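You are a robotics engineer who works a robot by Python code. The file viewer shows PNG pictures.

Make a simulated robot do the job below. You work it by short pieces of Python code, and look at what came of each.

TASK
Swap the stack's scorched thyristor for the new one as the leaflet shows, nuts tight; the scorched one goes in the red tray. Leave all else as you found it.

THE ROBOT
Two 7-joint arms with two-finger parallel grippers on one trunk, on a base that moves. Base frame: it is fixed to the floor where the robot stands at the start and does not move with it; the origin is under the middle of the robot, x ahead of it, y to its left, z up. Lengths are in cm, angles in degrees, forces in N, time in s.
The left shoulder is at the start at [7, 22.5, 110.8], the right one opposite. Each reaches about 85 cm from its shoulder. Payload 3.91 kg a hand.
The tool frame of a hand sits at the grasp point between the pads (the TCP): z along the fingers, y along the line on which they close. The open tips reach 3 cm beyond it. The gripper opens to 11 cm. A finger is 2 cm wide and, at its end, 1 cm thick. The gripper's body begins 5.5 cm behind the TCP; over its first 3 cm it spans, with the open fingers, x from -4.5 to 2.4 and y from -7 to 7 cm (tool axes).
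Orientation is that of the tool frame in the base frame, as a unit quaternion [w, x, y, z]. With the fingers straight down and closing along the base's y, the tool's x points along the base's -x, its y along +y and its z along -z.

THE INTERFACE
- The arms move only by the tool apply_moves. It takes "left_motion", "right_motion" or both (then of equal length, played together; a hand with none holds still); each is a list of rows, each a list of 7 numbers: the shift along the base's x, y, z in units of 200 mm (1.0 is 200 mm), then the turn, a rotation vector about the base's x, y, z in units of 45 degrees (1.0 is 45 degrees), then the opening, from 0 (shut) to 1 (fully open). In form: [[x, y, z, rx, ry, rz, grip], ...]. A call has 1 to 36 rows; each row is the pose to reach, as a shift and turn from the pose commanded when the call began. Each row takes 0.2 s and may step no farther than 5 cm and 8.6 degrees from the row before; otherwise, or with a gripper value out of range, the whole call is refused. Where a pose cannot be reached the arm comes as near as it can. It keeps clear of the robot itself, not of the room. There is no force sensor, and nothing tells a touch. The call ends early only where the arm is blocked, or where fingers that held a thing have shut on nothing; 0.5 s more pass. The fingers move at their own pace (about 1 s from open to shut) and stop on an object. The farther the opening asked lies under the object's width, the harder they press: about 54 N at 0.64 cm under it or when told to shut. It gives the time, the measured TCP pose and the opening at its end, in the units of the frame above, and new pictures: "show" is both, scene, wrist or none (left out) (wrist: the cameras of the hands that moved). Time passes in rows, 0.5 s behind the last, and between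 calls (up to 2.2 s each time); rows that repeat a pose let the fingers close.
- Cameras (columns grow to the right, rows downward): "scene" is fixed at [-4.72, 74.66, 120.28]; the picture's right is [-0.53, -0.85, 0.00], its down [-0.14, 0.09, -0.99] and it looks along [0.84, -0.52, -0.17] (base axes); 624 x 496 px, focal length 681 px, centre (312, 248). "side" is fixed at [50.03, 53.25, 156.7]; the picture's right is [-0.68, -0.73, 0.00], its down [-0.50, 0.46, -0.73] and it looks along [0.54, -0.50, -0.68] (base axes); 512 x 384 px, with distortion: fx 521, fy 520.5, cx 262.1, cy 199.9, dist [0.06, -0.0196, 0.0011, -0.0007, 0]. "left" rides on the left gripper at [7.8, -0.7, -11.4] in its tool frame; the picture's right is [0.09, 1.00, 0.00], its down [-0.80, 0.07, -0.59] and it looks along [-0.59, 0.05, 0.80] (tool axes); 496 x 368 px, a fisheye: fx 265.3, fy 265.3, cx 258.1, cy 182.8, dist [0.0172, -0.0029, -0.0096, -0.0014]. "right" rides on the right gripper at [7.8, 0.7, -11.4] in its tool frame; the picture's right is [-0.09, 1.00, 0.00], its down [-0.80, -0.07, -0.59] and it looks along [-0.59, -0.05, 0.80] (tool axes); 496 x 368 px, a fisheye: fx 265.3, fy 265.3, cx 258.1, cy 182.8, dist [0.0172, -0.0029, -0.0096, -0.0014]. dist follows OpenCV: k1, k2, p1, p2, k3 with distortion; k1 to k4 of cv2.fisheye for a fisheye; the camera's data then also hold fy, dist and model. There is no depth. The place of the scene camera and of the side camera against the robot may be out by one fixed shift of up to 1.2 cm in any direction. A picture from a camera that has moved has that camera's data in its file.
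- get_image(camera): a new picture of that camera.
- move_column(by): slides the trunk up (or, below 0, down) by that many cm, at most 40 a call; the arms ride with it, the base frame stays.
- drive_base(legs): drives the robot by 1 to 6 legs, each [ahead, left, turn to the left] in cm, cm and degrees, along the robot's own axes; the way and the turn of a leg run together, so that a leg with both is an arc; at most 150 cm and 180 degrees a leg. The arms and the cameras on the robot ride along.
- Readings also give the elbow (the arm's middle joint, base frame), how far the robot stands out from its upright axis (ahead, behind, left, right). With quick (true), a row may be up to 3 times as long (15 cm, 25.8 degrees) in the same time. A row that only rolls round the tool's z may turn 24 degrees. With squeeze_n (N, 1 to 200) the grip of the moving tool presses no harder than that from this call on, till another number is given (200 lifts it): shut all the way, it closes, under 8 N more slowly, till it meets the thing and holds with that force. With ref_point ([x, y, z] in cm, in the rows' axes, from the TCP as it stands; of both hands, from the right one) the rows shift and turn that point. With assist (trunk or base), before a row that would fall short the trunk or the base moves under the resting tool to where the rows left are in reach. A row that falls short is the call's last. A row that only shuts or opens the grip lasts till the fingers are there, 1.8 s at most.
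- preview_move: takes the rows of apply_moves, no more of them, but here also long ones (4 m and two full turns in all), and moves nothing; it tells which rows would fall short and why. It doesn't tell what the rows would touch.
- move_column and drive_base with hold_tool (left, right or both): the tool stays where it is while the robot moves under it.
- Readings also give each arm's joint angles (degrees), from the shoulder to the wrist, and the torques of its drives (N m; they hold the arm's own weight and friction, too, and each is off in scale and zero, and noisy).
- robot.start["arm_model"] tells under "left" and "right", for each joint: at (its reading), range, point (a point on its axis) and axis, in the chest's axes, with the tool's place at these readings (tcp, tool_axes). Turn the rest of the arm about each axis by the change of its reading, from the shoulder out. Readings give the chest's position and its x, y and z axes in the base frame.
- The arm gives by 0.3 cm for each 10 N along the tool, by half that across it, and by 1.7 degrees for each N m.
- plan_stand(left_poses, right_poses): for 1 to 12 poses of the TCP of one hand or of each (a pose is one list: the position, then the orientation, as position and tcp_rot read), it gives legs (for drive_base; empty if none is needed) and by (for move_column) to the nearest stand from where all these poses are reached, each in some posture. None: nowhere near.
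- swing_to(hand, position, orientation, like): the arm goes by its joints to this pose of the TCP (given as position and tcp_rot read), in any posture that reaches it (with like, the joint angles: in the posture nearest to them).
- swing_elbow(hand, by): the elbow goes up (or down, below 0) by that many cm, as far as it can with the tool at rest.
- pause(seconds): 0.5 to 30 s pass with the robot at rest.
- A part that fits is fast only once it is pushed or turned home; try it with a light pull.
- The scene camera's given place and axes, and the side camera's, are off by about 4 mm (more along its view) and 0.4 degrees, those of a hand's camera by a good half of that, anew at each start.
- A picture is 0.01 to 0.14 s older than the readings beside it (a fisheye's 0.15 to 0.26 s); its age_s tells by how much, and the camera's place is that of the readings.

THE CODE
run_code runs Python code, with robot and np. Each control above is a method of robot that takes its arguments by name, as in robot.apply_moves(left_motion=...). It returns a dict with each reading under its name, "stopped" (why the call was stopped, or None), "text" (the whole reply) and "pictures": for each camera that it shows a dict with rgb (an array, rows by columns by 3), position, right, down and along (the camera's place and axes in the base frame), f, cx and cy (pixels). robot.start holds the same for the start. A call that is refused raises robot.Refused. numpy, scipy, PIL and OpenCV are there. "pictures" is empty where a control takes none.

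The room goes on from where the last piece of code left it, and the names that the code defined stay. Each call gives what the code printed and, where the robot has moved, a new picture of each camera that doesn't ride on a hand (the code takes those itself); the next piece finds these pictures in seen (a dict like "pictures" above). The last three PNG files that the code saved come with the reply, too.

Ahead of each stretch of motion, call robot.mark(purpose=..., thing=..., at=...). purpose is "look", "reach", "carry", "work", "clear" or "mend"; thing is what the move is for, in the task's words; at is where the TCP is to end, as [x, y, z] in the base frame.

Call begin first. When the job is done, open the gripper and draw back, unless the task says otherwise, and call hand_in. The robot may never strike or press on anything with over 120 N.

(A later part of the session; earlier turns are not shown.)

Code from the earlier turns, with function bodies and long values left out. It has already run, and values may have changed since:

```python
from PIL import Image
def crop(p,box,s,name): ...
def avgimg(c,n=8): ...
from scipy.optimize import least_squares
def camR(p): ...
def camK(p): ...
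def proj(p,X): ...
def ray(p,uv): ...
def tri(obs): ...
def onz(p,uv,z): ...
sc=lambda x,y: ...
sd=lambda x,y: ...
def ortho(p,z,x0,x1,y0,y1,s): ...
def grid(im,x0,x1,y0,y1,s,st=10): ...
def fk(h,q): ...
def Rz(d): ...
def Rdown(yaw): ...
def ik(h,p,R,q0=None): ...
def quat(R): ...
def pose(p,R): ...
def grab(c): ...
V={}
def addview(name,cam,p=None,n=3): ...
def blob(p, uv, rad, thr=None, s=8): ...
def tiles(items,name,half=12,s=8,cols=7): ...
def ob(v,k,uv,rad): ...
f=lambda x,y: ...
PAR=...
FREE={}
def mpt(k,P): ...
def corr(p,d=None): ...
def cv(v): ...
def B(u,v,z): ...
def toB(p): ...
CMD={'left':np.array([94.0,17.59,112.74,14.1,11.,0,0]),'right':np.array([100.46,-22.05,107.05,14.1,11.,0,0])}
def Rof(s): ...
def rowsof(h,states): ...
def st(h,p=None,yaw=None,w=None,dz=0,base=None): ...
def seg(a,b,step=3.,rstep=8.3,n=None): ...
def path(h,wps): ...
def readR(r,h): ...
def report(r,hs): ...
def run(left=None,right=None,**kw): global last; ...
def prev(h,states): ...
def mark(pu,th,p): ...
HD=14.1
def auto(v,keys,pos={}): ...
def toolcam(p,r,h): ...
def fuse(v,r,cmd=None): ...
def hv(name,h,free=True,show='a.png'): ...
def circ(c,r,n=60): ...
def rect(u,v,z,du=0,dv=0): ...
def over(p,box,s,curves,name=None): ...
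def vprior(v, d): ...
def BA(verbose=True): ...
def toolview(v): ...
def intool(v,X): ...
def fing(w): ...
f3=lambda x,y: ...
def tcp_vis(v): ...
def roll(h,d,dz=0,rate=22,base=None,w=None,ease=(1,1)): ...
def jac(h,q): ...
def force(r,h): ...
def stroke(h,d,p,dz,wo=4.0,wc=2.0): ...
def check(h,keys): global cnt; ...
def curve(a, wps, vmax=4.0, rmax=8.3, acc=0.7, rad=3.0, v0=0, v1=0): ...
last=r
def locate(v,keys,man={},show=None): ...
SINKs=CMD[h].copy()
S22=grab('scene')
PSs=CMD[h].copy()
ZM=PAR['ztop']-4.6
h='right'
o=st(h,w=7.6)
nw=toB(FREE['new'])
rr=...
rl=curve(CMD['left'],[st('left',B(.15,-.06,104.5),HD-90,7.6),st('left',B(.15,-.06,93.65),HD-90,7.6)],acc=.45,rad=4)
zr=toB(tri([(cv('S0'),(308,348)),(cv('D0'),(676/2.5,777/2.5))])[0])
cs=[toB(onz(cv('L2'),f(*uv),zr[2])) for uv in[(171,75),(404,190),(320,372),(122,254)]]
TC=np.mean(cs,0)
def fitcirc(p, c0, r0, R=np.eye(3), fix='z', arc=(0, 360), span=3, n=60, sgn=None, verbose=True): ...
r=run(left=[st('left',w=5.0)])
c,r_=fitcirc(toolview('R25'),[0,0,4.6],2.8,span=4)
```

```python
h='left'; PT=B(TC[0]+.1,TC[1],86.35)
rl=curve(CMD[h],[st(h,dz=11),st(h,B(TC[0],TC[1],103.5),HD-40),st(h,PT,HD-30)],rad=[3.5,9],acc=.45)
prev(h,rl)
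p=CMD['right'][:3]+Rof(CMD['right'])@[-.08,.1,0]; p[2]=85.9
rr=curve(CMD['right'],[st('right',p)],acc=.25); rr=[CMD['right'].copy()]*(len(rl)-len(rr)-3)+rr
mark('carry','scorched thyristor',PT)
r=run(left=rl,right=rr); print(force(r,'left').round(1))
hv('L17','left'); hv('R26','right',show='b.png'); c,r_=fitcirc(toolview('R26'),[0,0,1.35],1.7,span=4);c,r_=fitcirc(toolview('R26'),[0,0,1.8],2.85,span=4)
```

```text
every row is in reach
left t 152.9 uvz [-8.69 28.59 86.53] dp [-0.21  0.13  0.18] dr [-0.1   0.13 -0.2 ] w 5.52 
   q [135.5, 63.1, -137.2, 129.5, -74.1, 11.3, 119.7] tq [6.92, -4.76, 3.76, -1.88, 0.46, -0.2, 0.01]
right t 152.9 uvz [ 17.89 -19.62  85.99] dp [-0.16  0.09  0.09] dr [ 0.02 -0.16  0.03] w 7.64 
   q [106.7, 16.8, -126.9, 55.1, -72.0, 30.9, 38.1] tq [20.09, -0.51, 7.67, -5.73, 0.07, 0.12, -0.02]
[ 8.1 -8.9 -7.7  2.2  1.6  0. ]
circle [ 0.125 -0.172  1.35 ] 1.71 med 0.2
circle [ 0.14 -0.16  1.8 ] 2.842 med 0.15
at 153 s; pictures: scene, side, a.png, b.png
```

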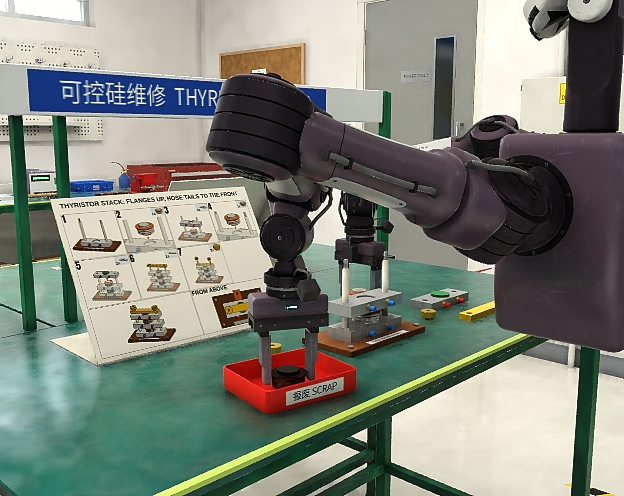

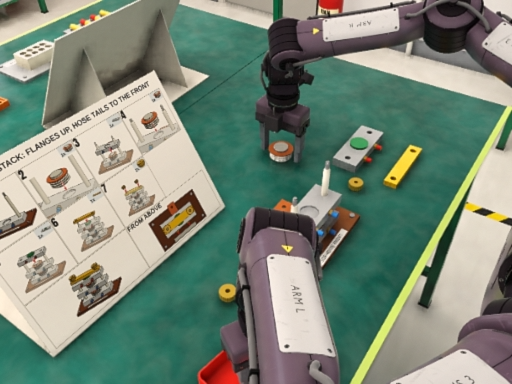

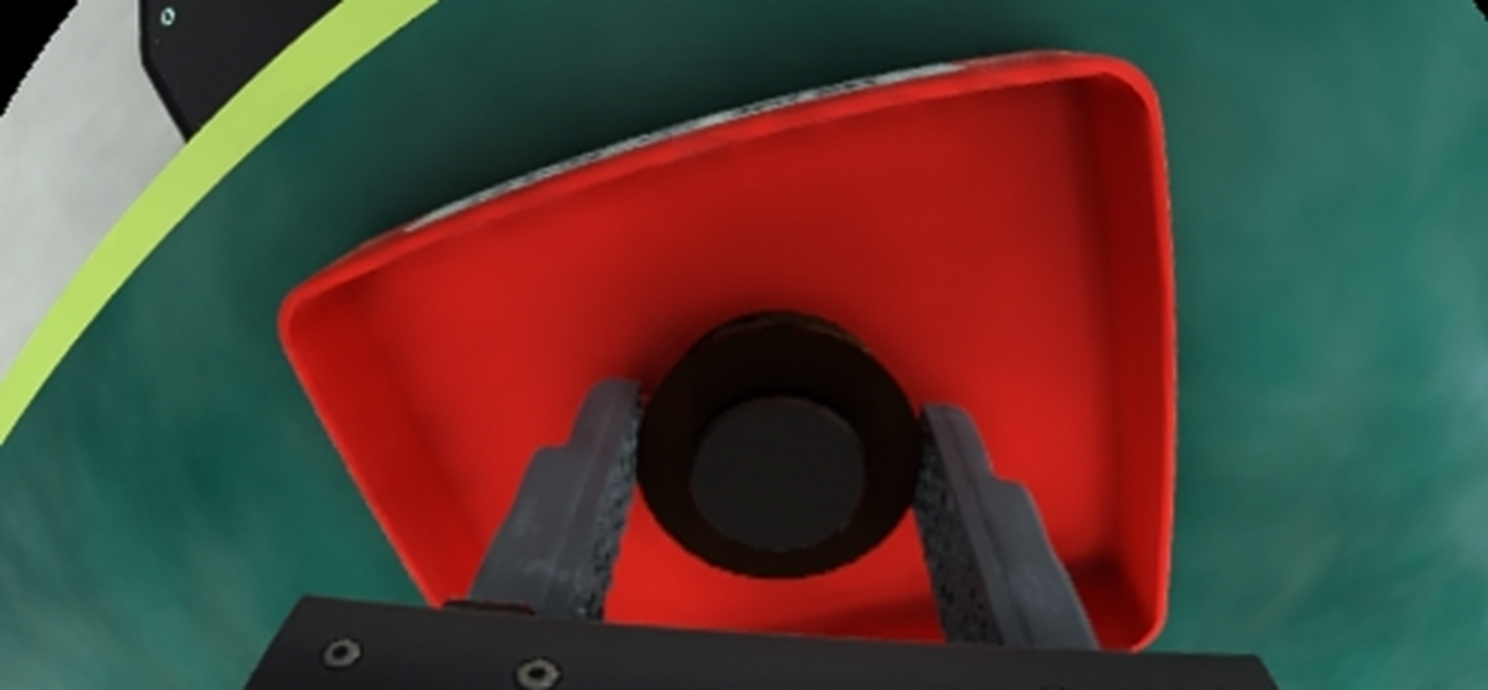

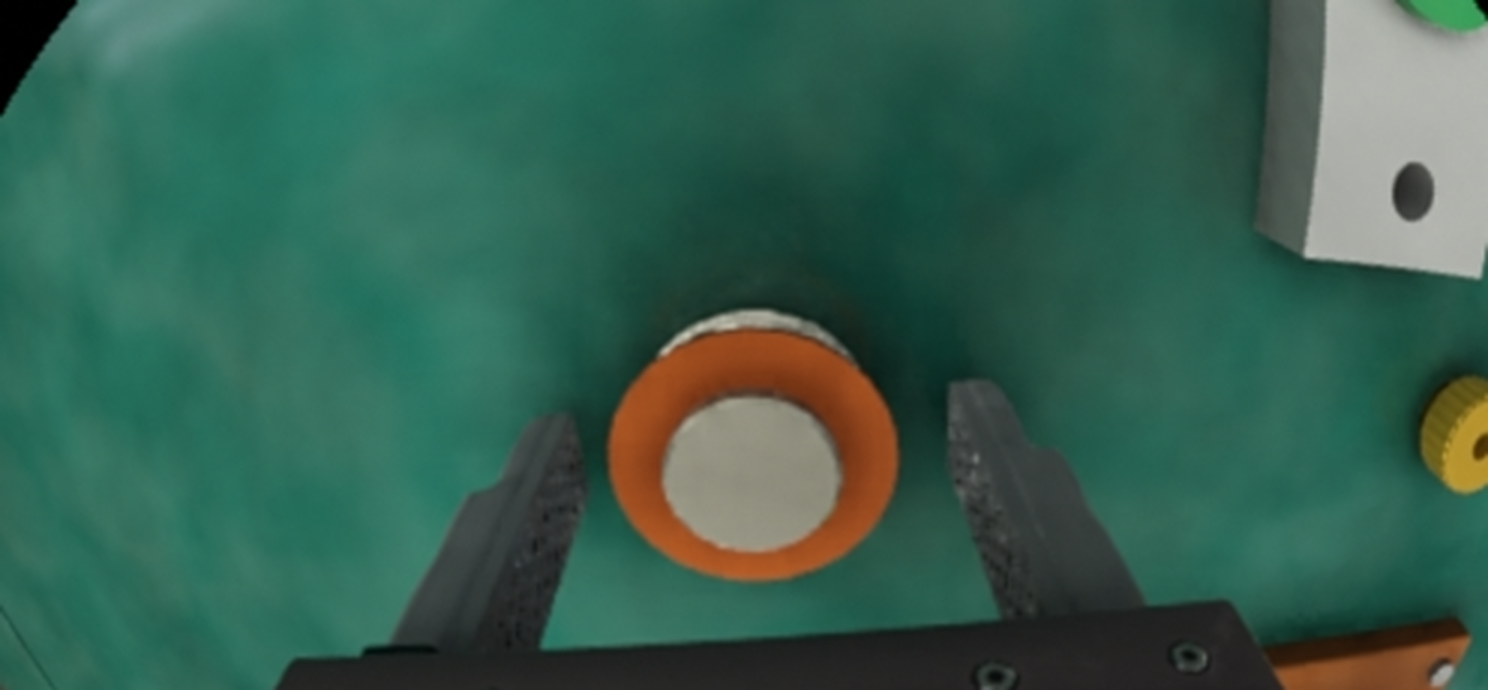

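```python
WAITL=B(-1,21,104)
mark('clear','scorched thyristor',WAITL)
o=st('left',w=7.2); g=st('right',w=4.9)
r=run(left=[o]+curve(o,[st('left',dz=9,base=o),st('left',WAITL,w=4.8)],acc=.9,rad=4),right=[g])
hv('R27','right',False,show=None); cT,r_=fitcirc(toolview('R27'),[0.1,0,1.35],1.7,span=4);c,r_=fitcirc(toolview('R27'),[0.1,0,1.8],2.85,span=4)
assert 5.3<r['right_grip_width']<5.8
h='right'; tgt=B(.02,.0,0)-Rof(CMD[h])@[cT[0],cT[1],0]; print(toB(tgt))
mark('carry','new thyristor',tgt+[0,0,93.6])
p0=CMD[h][:3]
rr=curve(CMD[h],[st(h,dz=5),st(h,B(8,-9,104)),st(h,tgt+[0,0,104]),st(h,tgt+[0,0,97.5])],rad=[3,5,3],acc=.4)
r=run(right=rr+[rr[-1]]); hv('R28',h)
addview('L18','left'); fuse('L18',last,CMD['left']); crop(V['L18'],(0,70,200,220),6,'b.png')
addview('S2','scene');addview('D2','side')
Image.fromarray(np.hstack([over(V['S2'],(325,245,410,330),8,[]),over(V['D2'],(265,165,350,250),8,[])])).save('c.png')
```

```text
left t 156.6 uvz [ -1.06  21.24 103.99] dp [-0.12  0.21 -0.01] dr [ 0.03  0.23 -0.08] w 4.9 
   q [149.1, 36.6, -128.7, 108.8, -78.4, 42.4, 120.3] tq [8.82, -3.05, 3.88, -6.01, -0.02, 0.04, -0.11]
right t 156.6 uvz [ 18.   -19.74  85.65] dp [-0.03  0.   -0.25] dr [ 0.    0.   -0.04] w 5.43 
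   q [106.6, 16.8, -127.0, 54.9, -72.0, 31.0, 37.9] tq [20.76, 0.27, 7.84, -5.72, -0.01, -0.16, 0.04]
circle [ 0.004 -0.008  1.35 ] 1.731 med 0.18
circle [ 0.014 -0.001  1.8  ] 2.883 med 0.28
[0.012 0.004 0.   ]
right t 161.7 uvz [ 0.14 -0.06 97.49] dp [ 0.14 -0.03 -0.01] dr [-0.09  0.07 -0.04] w 5.43 
   q [132.1, 10.7, -116.5, 97.9, -66.8, 38.2, 85.4] tq [14.79, 2.62, 9.91, -6.84, 0.09, -0.03, -0.01]
at 162 s; pictures: scene, side, a.png, b.png, c.png
```

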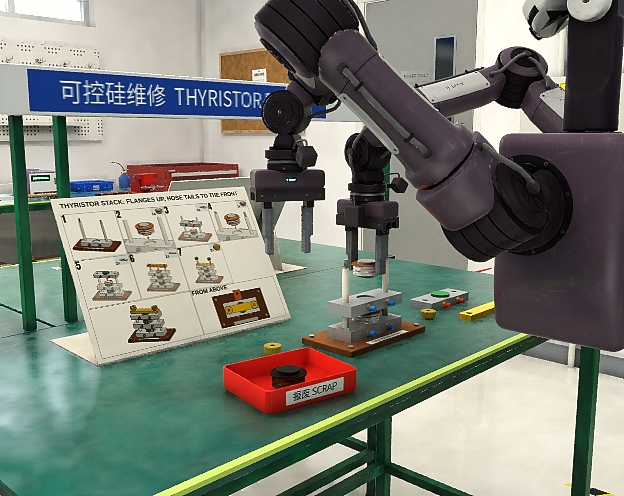

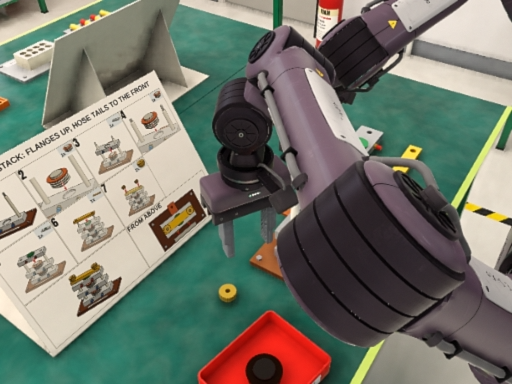

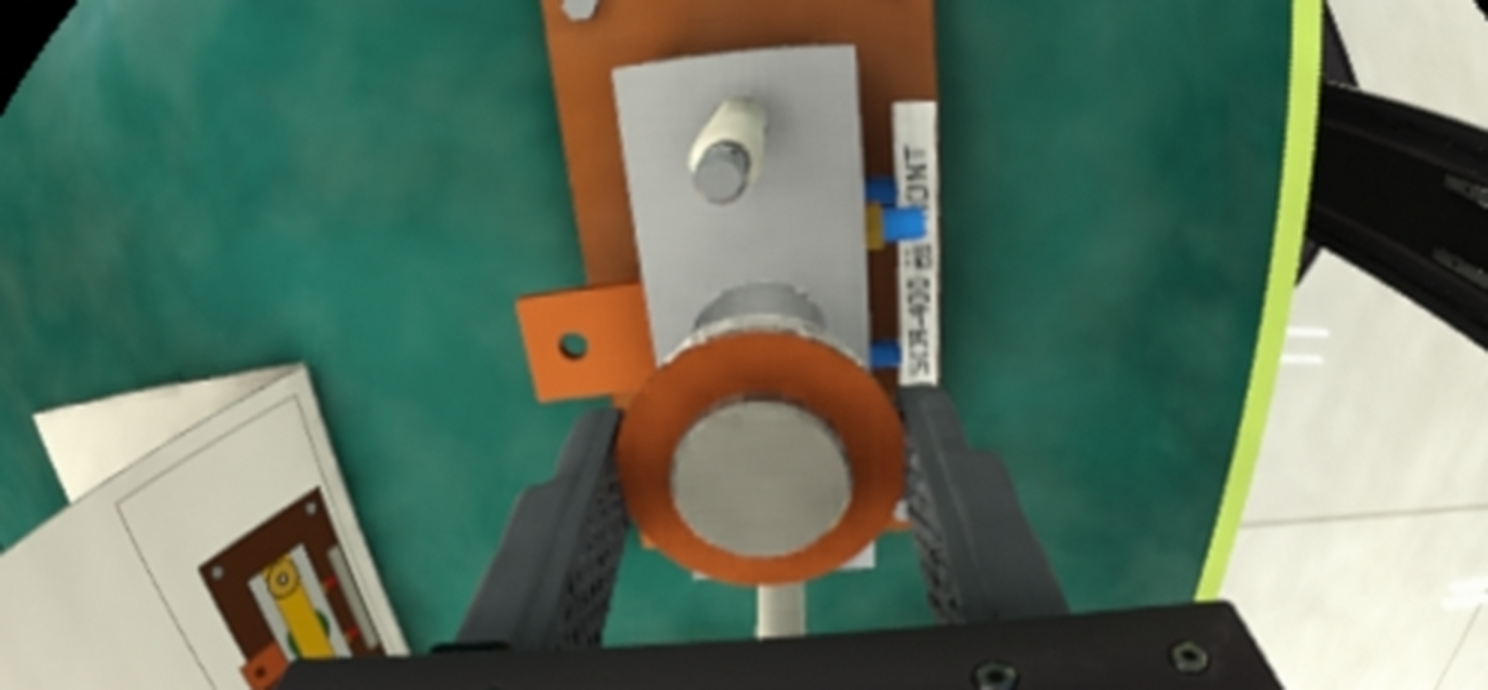

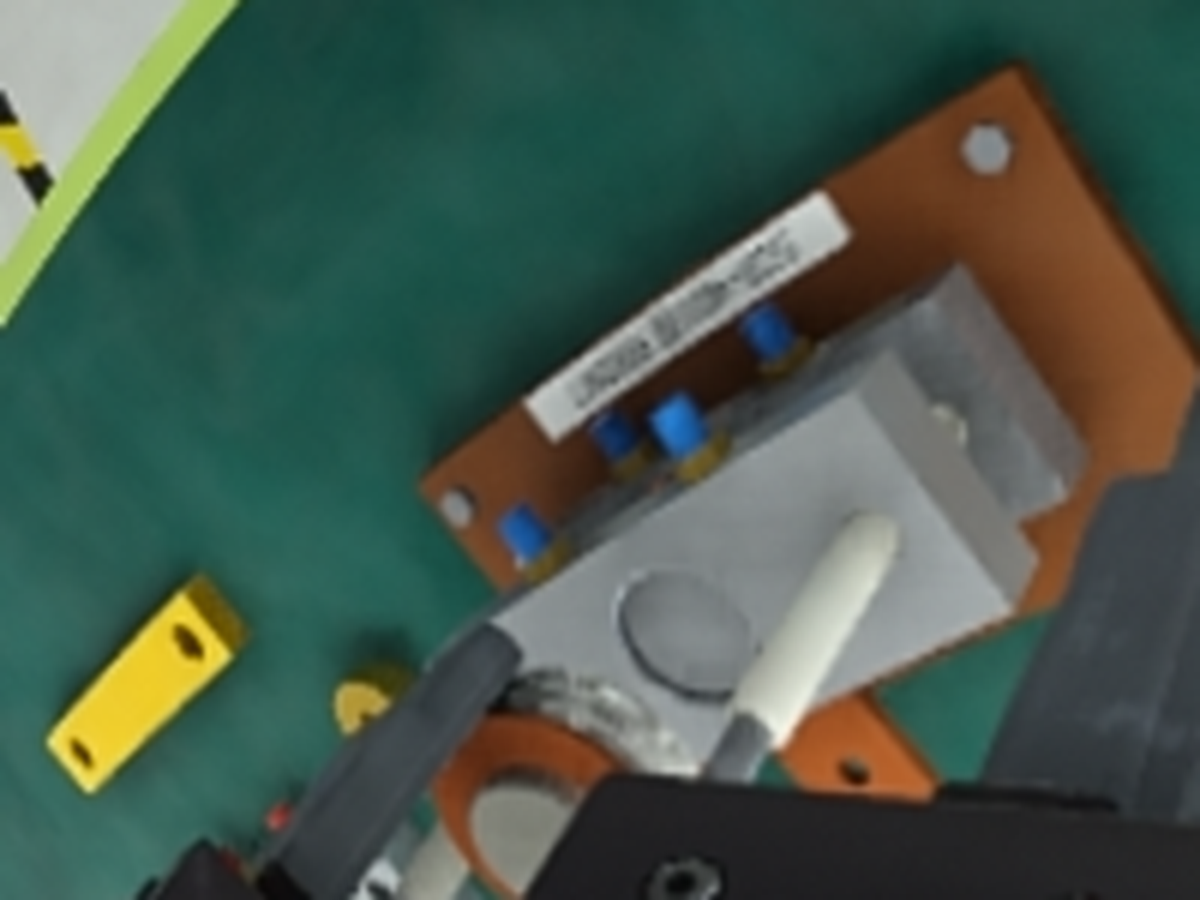

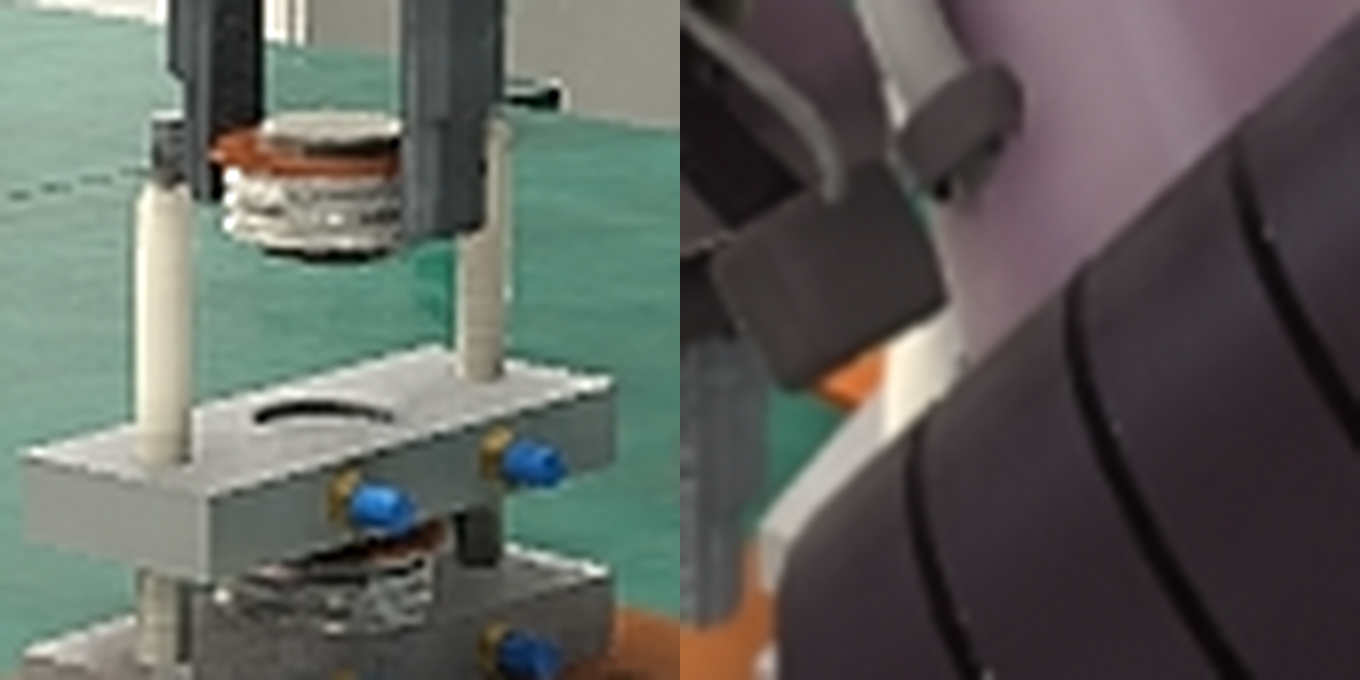

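```python
for a_,su in(('F',-1),('B',1)):
    for b_,sv in(('L',1),('R',-1)): FREE['mid'+a_+b_]=B(su*PAR['tu'],sv*PAR['tv'],ZM)
locate('R28',['lug'],{'rodR':(720,174),'midBR':(612,69),'midFR':(855,45),'midFL':(875,567),'midBL':(693,579)},'b.png')
print('seat in tool',intool('R28',B(0,0,ZM)))
tv=toolview('R28')
c1,_=fitcirc(tv,[0,0,1.2],1.7,fix='r'); c2,_=fitcirc(tv,[0,0,1.7],2.84,fix='r')
cS,rS=fitcirc(cv('R28'),B(0,0,ZM),1.8,arc=(-90-60+14,-90+60+14)); print(toB(cS))
locate('L18',['boltFL','lug','pnL','boltFR'])
cS2,rS2=fitcirc(cv('L18'),B(0,0,ZM),1.8,span=1.5); print(toB(cS2))
t,R=tcp_vis('R28'); cw=t+R@c1; print('thyristor top',toB(cw))
cs=[circ(B(0,0,ZM),1.82),circ(cw,1.7),circ(cw-[0,0,.45],2.84),circ(cw-[0,0,3],1.7)]
over(cv('R28'),(190,70,320,200),7,cs[:3],'a.png'); _=over(cv('S2'),(335,250,400,310),14,cs,'c.png')
```

```text
R28 res [ 0.1 -0.4  0.1  0.4  0.2 -0.3 -0.4 -0.2 -0.6  0.1  0.7  0.3] tcp vis [-0.03  0.2  97.59] cmd [ 0.01  0.   97.5 ] rot [-0.32  0.09 -0.02]
seat in tool [ 0.158 -0.055  7.951]
circle [0.187 0.016 1.031] 1.7 med 0.18
circle [ 0.12  -0.004  1.624] 2.84 med 0.35
circle [94.941  0.154 89.644] 1.903 med 0.21
[-0.001  0.159 89.644]
L18 res [-0.1  0.1  0.1 -2.3  0.2  0.1 -0.2  0.2] tcp vis [ -1.12  21.29 103.92] cmd [ -1.  21. 104.] rot [ 0.21  0.29 -0.16]
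circle [94.899  0.137 89.644] 1.742 med 0.17
[-0.046  0.152 89.644]
thyristor top [-0.052  0.005 96.564]
at 162 s; pictures: b.png, a.png, c.png
```

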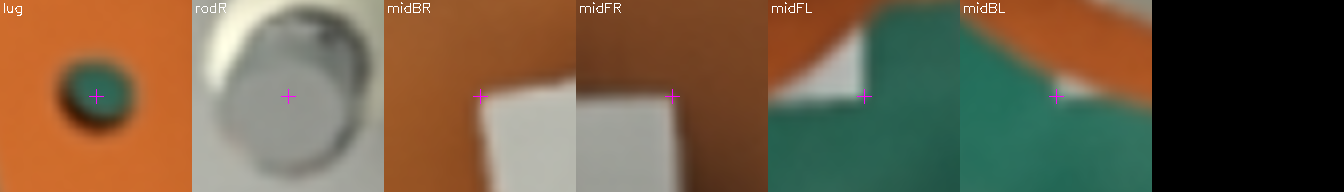

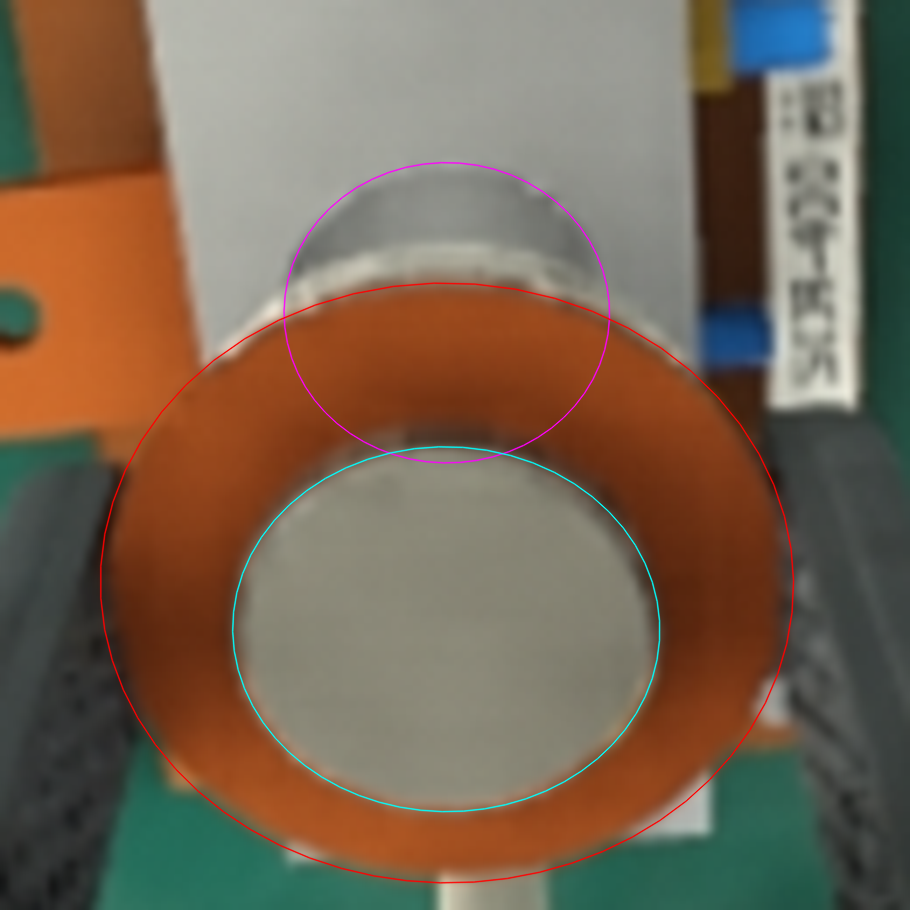

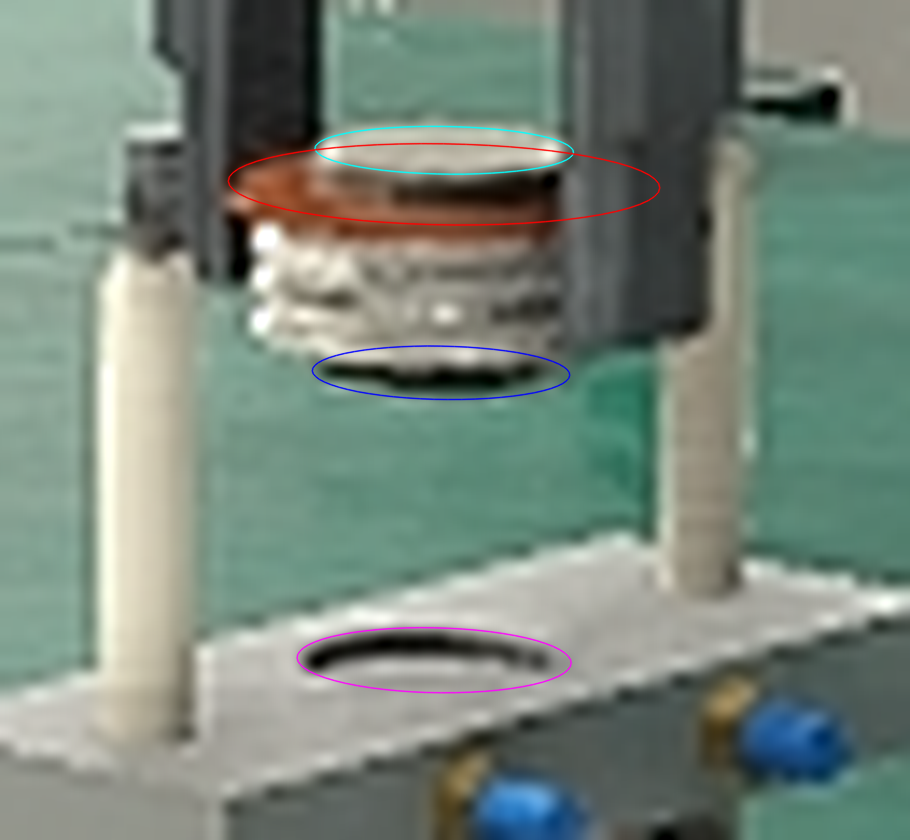

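```python
h='right'
rr=curve(CMD[h],[st(h,B(.03,0,93.15))],vmax=1.,acc=.15)
r=run(right=rr); hv('R29',h,False); print(force(r,h).round(1))
addview('S3','scene')
Image.fromarray(np.hstack([over(cv(v),(340,272,395,312),13,[circ(B(0,0,ZM+2.6),1.7)]) for v in('S1','S3')])).save('c.png')
addview('L19','left'); crop(V['L19'],(0,70,200,220),6,'b.png')
```

```text
right t 164.1 uvz [ 0.12 -0.05 93.15] dp [ 0.1  -0.03  0.  ] dr [-0.02  0.16 -0.04] w 5.43 
   q [126.9, 10.6, -117.8, 99.0, -64.3, 32.6, 87.0] tq [14.61, 1.87, 8.68, -6.63, -0.16, -0.52, -0.01]
[-0.   5.4  8.4 -1.7 -0.5 -0. ]
at 164 s; pictures: scene, side, a.png, c.png, b.png
```

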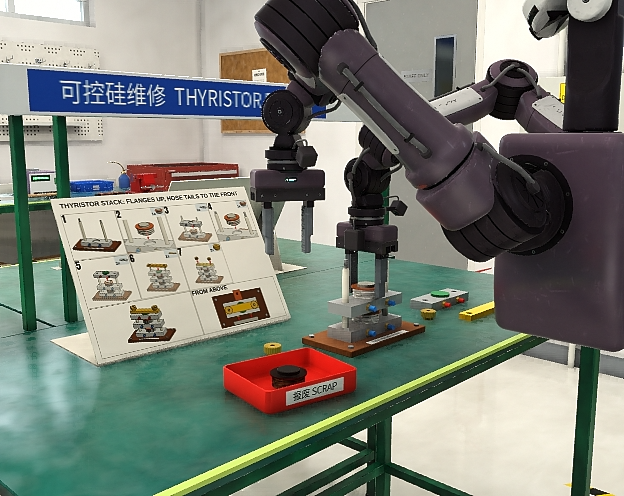

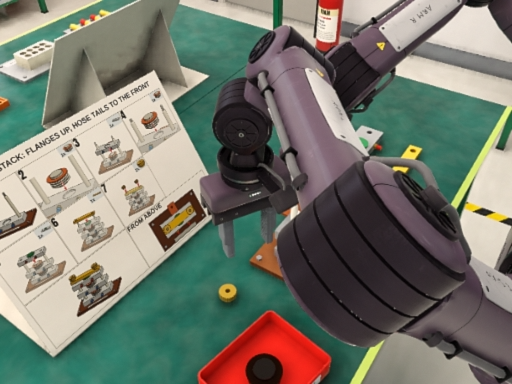

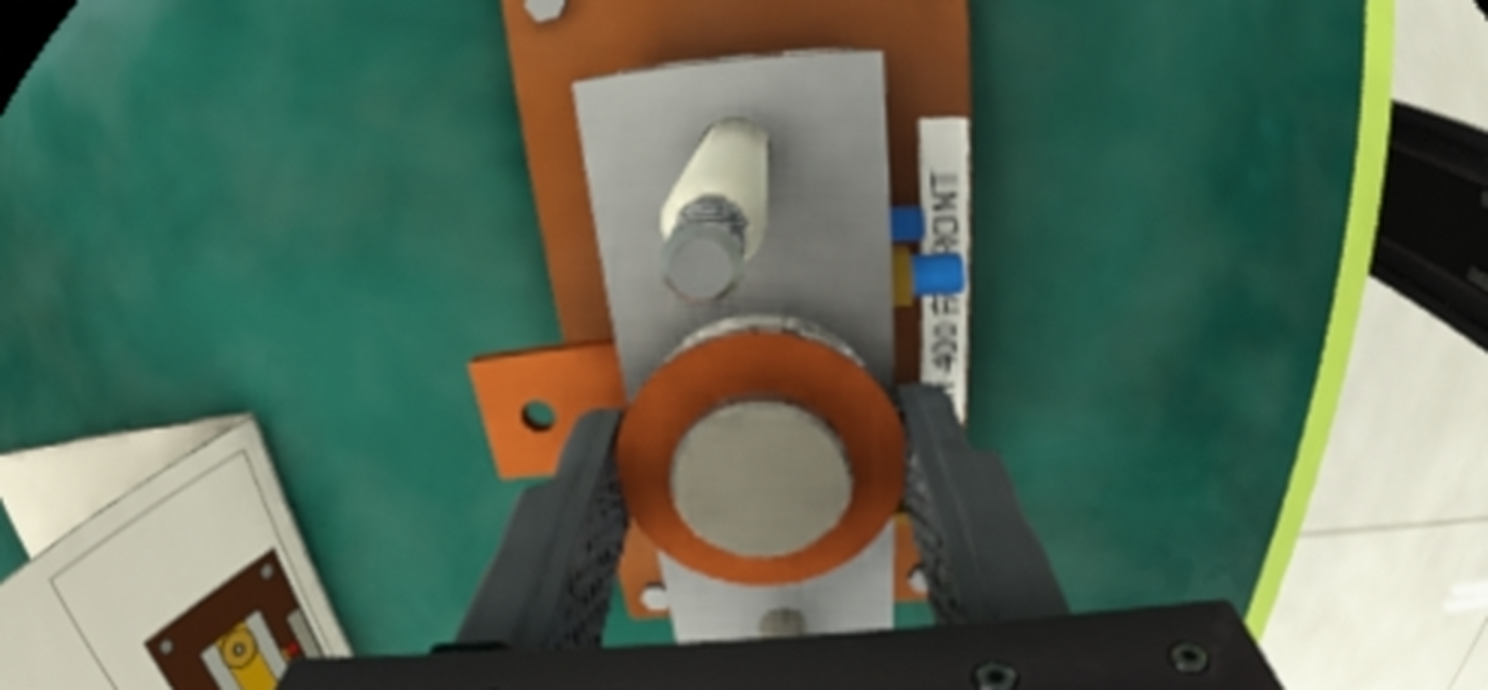

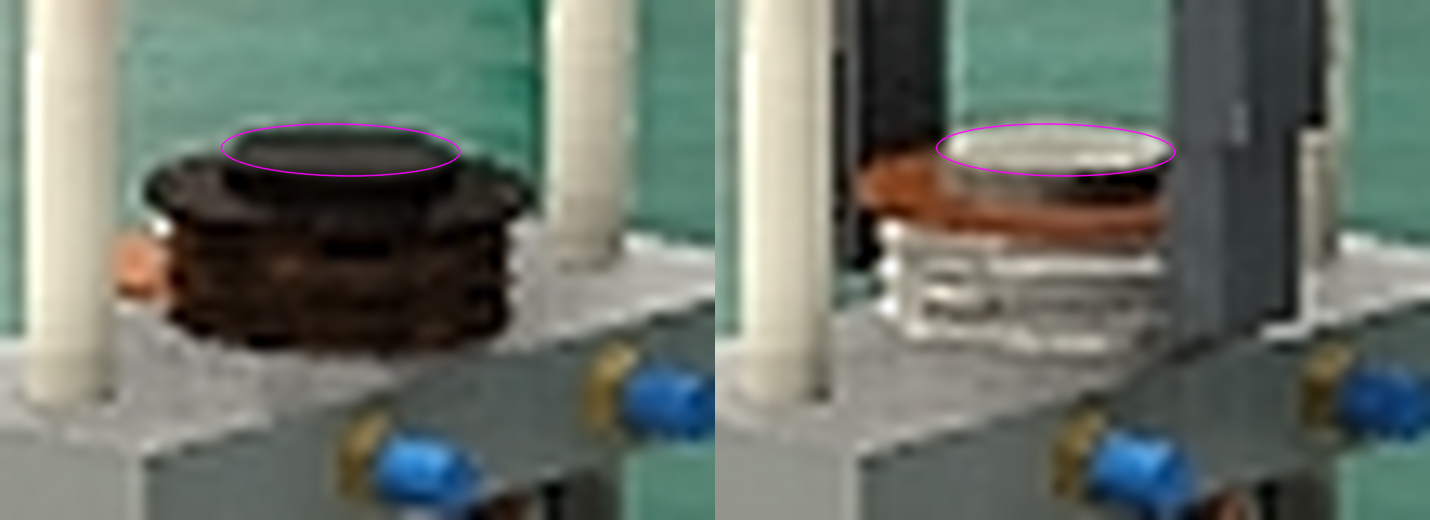

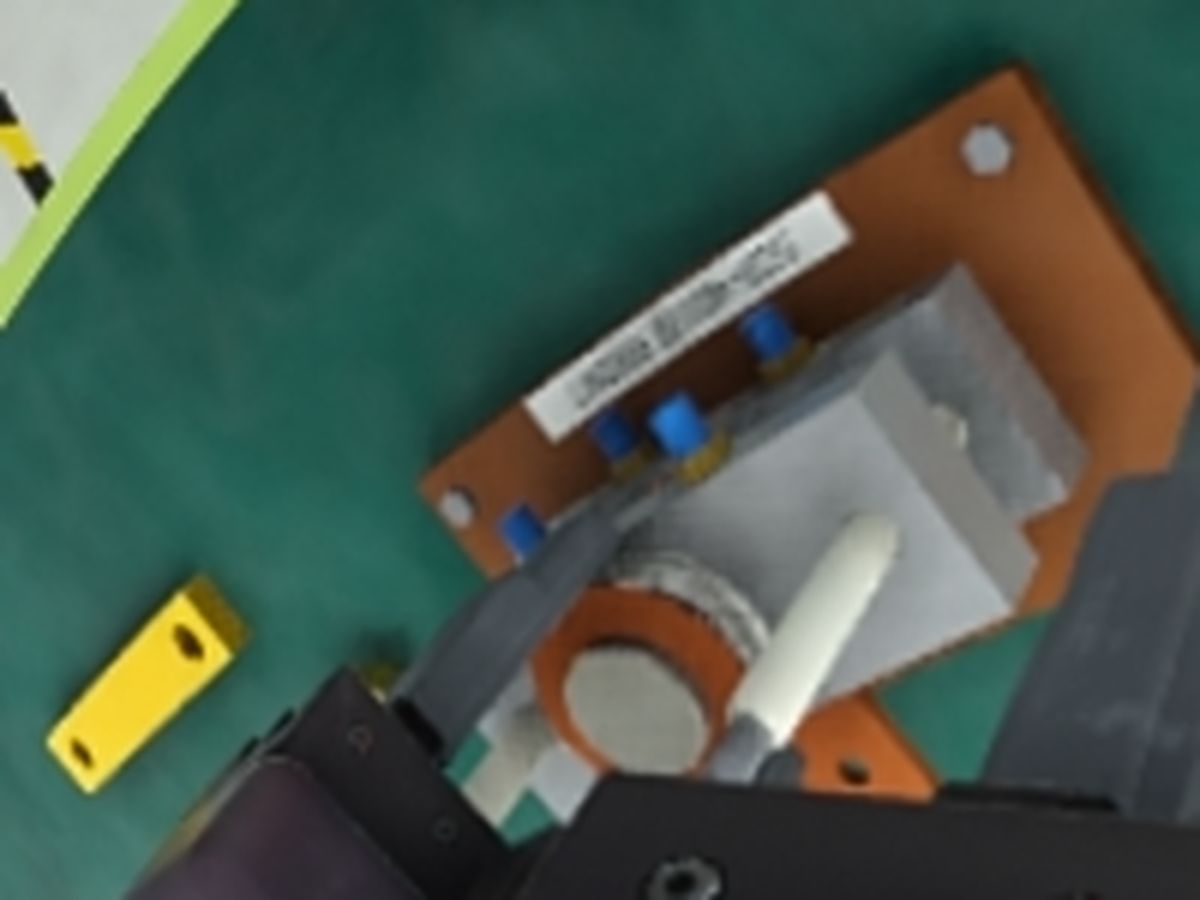

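```python
h='right'; o=st(h,w=7.6); mark('clear','new thyristor',B(0,0,103))
e=st(h,base=PSs,w=7.6,dz=.08)
rows=[o]+curve(o,[st(h,dz=10,base=o),st(h,B(4,-31,102),base=o),e],acc=.5,rad=[3,9]); print(len(rows))
mark('reach','top heat sink',e)
r=run(right=rows); hv('R30',h)
addview('S4','scene')
Image.fromarray(np.hstack([over(cv(v),(340,272,395,312),13,[circ(B(0,0,ZM+2.6),1.7)]) for v in('S1','S4')])).save('c.png')
addview('L20','left'); crop(V['L20'],(0,70,200,220),6,'b.png')
for v in['R22','R23','R30']:
    fitcirc(toolview(v),[0,0,.85],2.0,fix='r',span=5); fitcirc(toolview(v),[5.8,0,1.45],.68,span=4)
```

```text
23
right t 170.1 uvz [  3.94 -30.98  85.08] dp [-0.06  0.   -0.08] dr [-0.02  0.16 -0.04] w 7.65 
   q [122.6, 51.0, -134.2, 98.1, -69.6, 17.1, 42.3] tq [14.28, -3.27, 11.44, -2.97, -0.04, -0.07, 0.1]
circle [0.416 0.05  0.245] 2.0 med 0.12
circle [5.845 0.002 1.45 ] 0.657 med 0.11
circle [0.404 0.048 0.273] 2.0 med 0.11
circle [5.842 0.002 1.45 ] 0.65 med 0.09
circle [0.482 0.062 0.156] 2.0 med 0.1
circle [5.897 0.012 1.45 ] 0.655 med 0.1
at 170 s; pictures: scene, side, a.png, c.png, b.png
```

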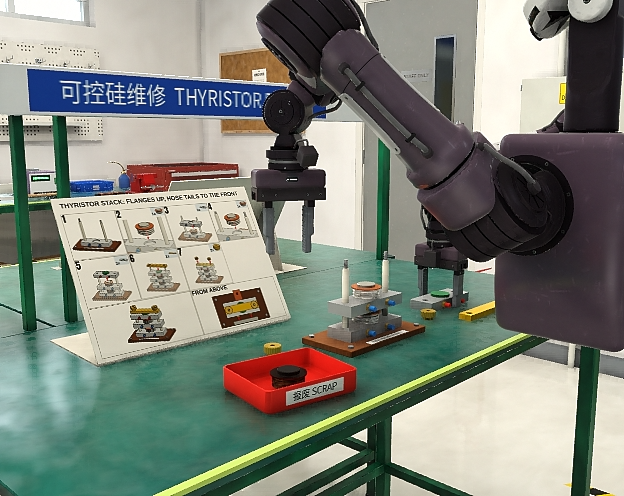

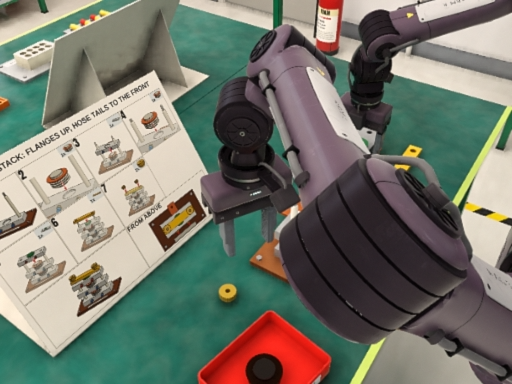

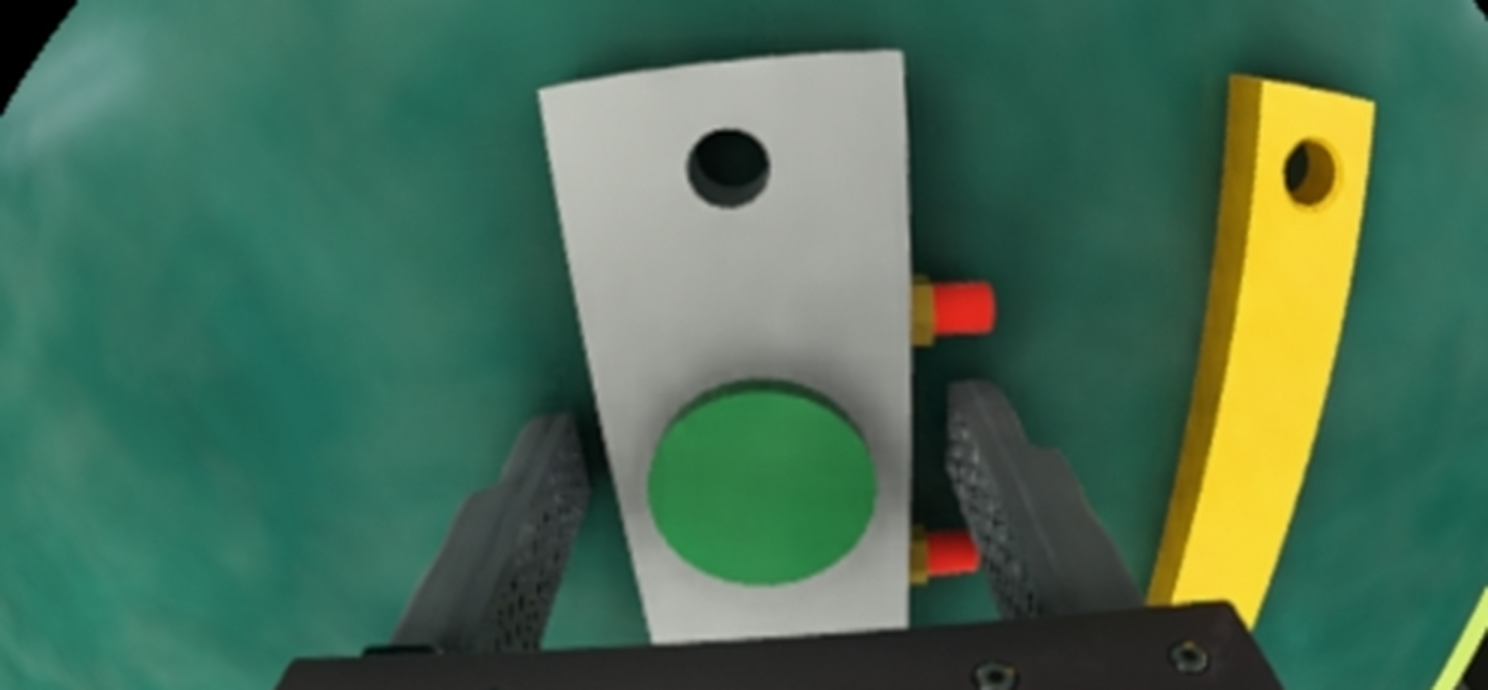

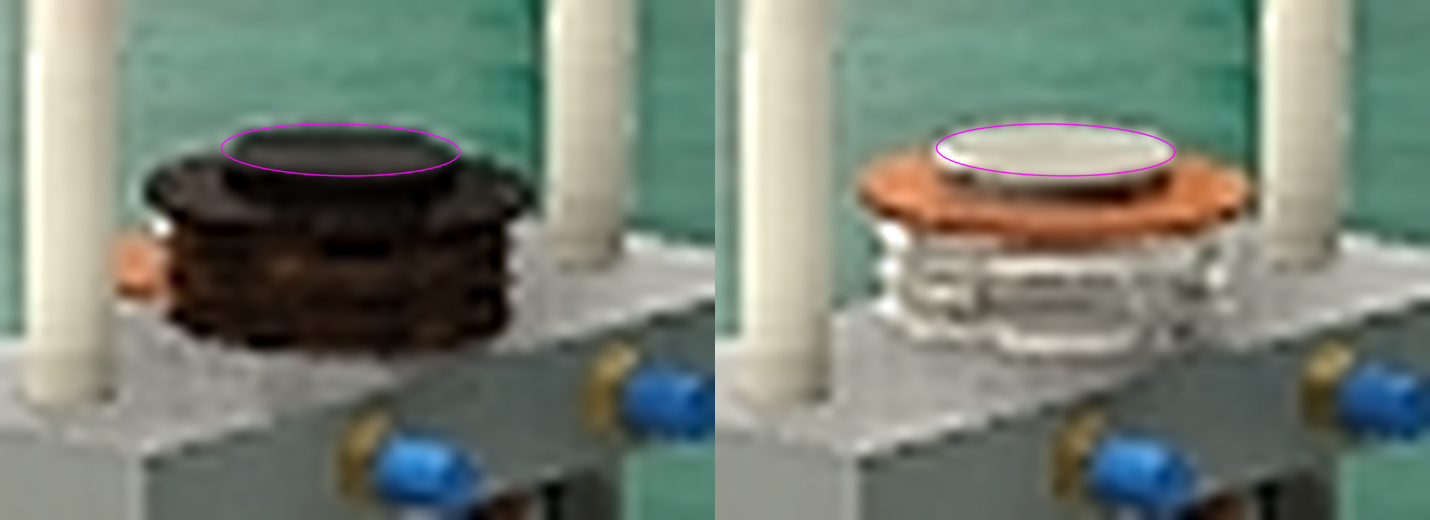

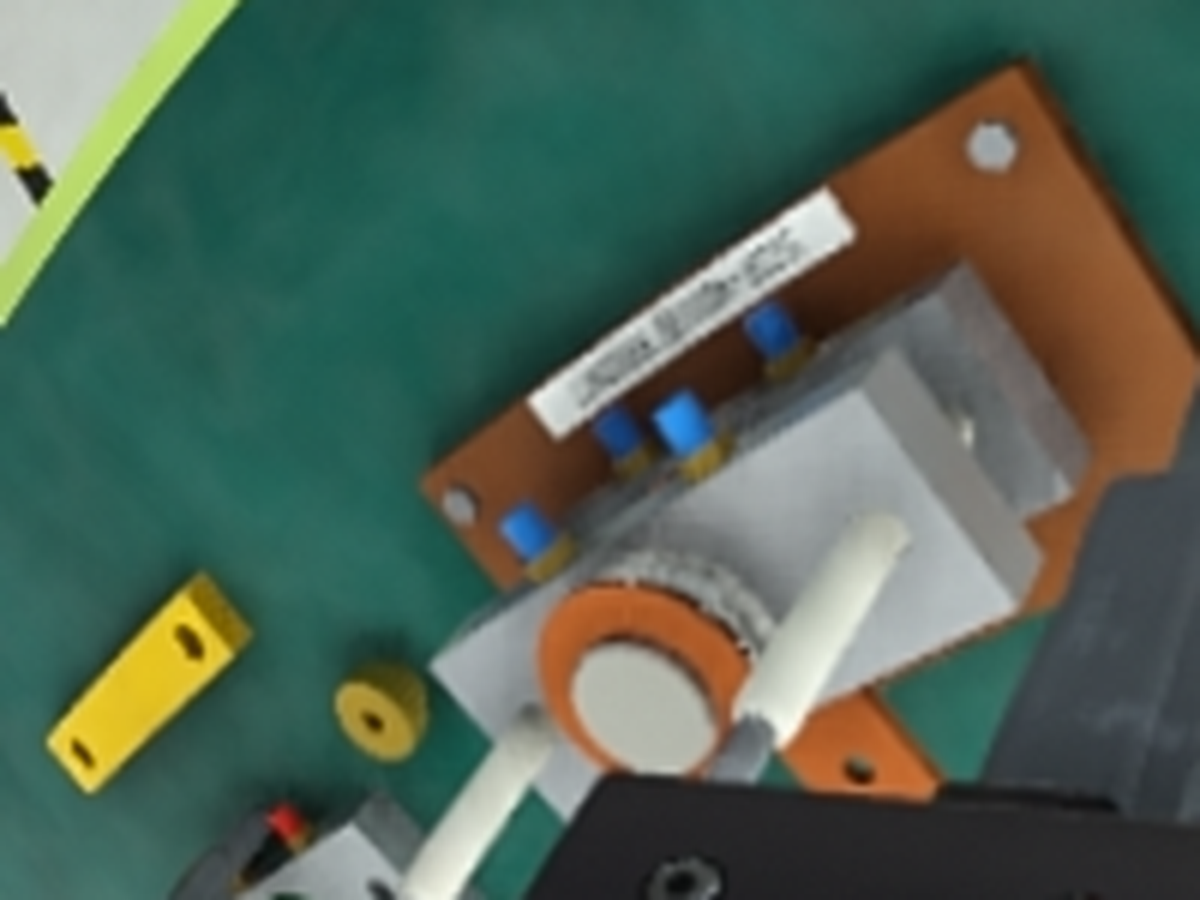

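```python
h='right'; g=st(h,w=4.6); mark('carry','top heat sink',SINKs)
e=st(h,B(.06,.05,101.85),base=g)
rows=[g]+curve(g,[st(h,B(4,-31,103.5),base=g),st(h,B(.06,.05,103.8),base=g),e],acc=.35,vmax=3.5,rad=[9,1.5]); print(len(rows))
r=run(right=rows+[e]); hv('R31',h); print(force(r,h).round(1))
fitcirc(toolview('R31'),[0,0,.85],2.0,fix='r',span=5); fitcirc(toolview('R31'),[5.8,0,1.45],.68,span=4)
Image.fromarray(np.hstack([over(V[v],(170,0,320,120),5,[]) for v in('R22','R31')])).save('b.png')
Image.fromarray(np.hstack([over(p,(320,225,410,305),8,[]) for p in(S22,grab('scene'))])).save('c.png')
```

```text
25
right t 176.8 uvz [ -0.02   0.12 101.6 ] dp [-0.1   0.05 -0.25] dr [-0.11  0.23  0.03] w 5.57 
   q [138.5, 9.5, -117.8, 95.6, -67.1, 45.6, 83.6] tq [16.01, 3.2, 10.01, -8.58, -0.02, -0.01, 0.08]
[-5.8  5.2 13.6 -1.3 -1.  -0.1]
circle [0.613 0.059 0.187] 2.0 med 0.1
circle [6.05  0.005 1.45 ] 0.661 med 0.11
at 177 s; pictures: scene, side, a.png, b.png, c.png
```

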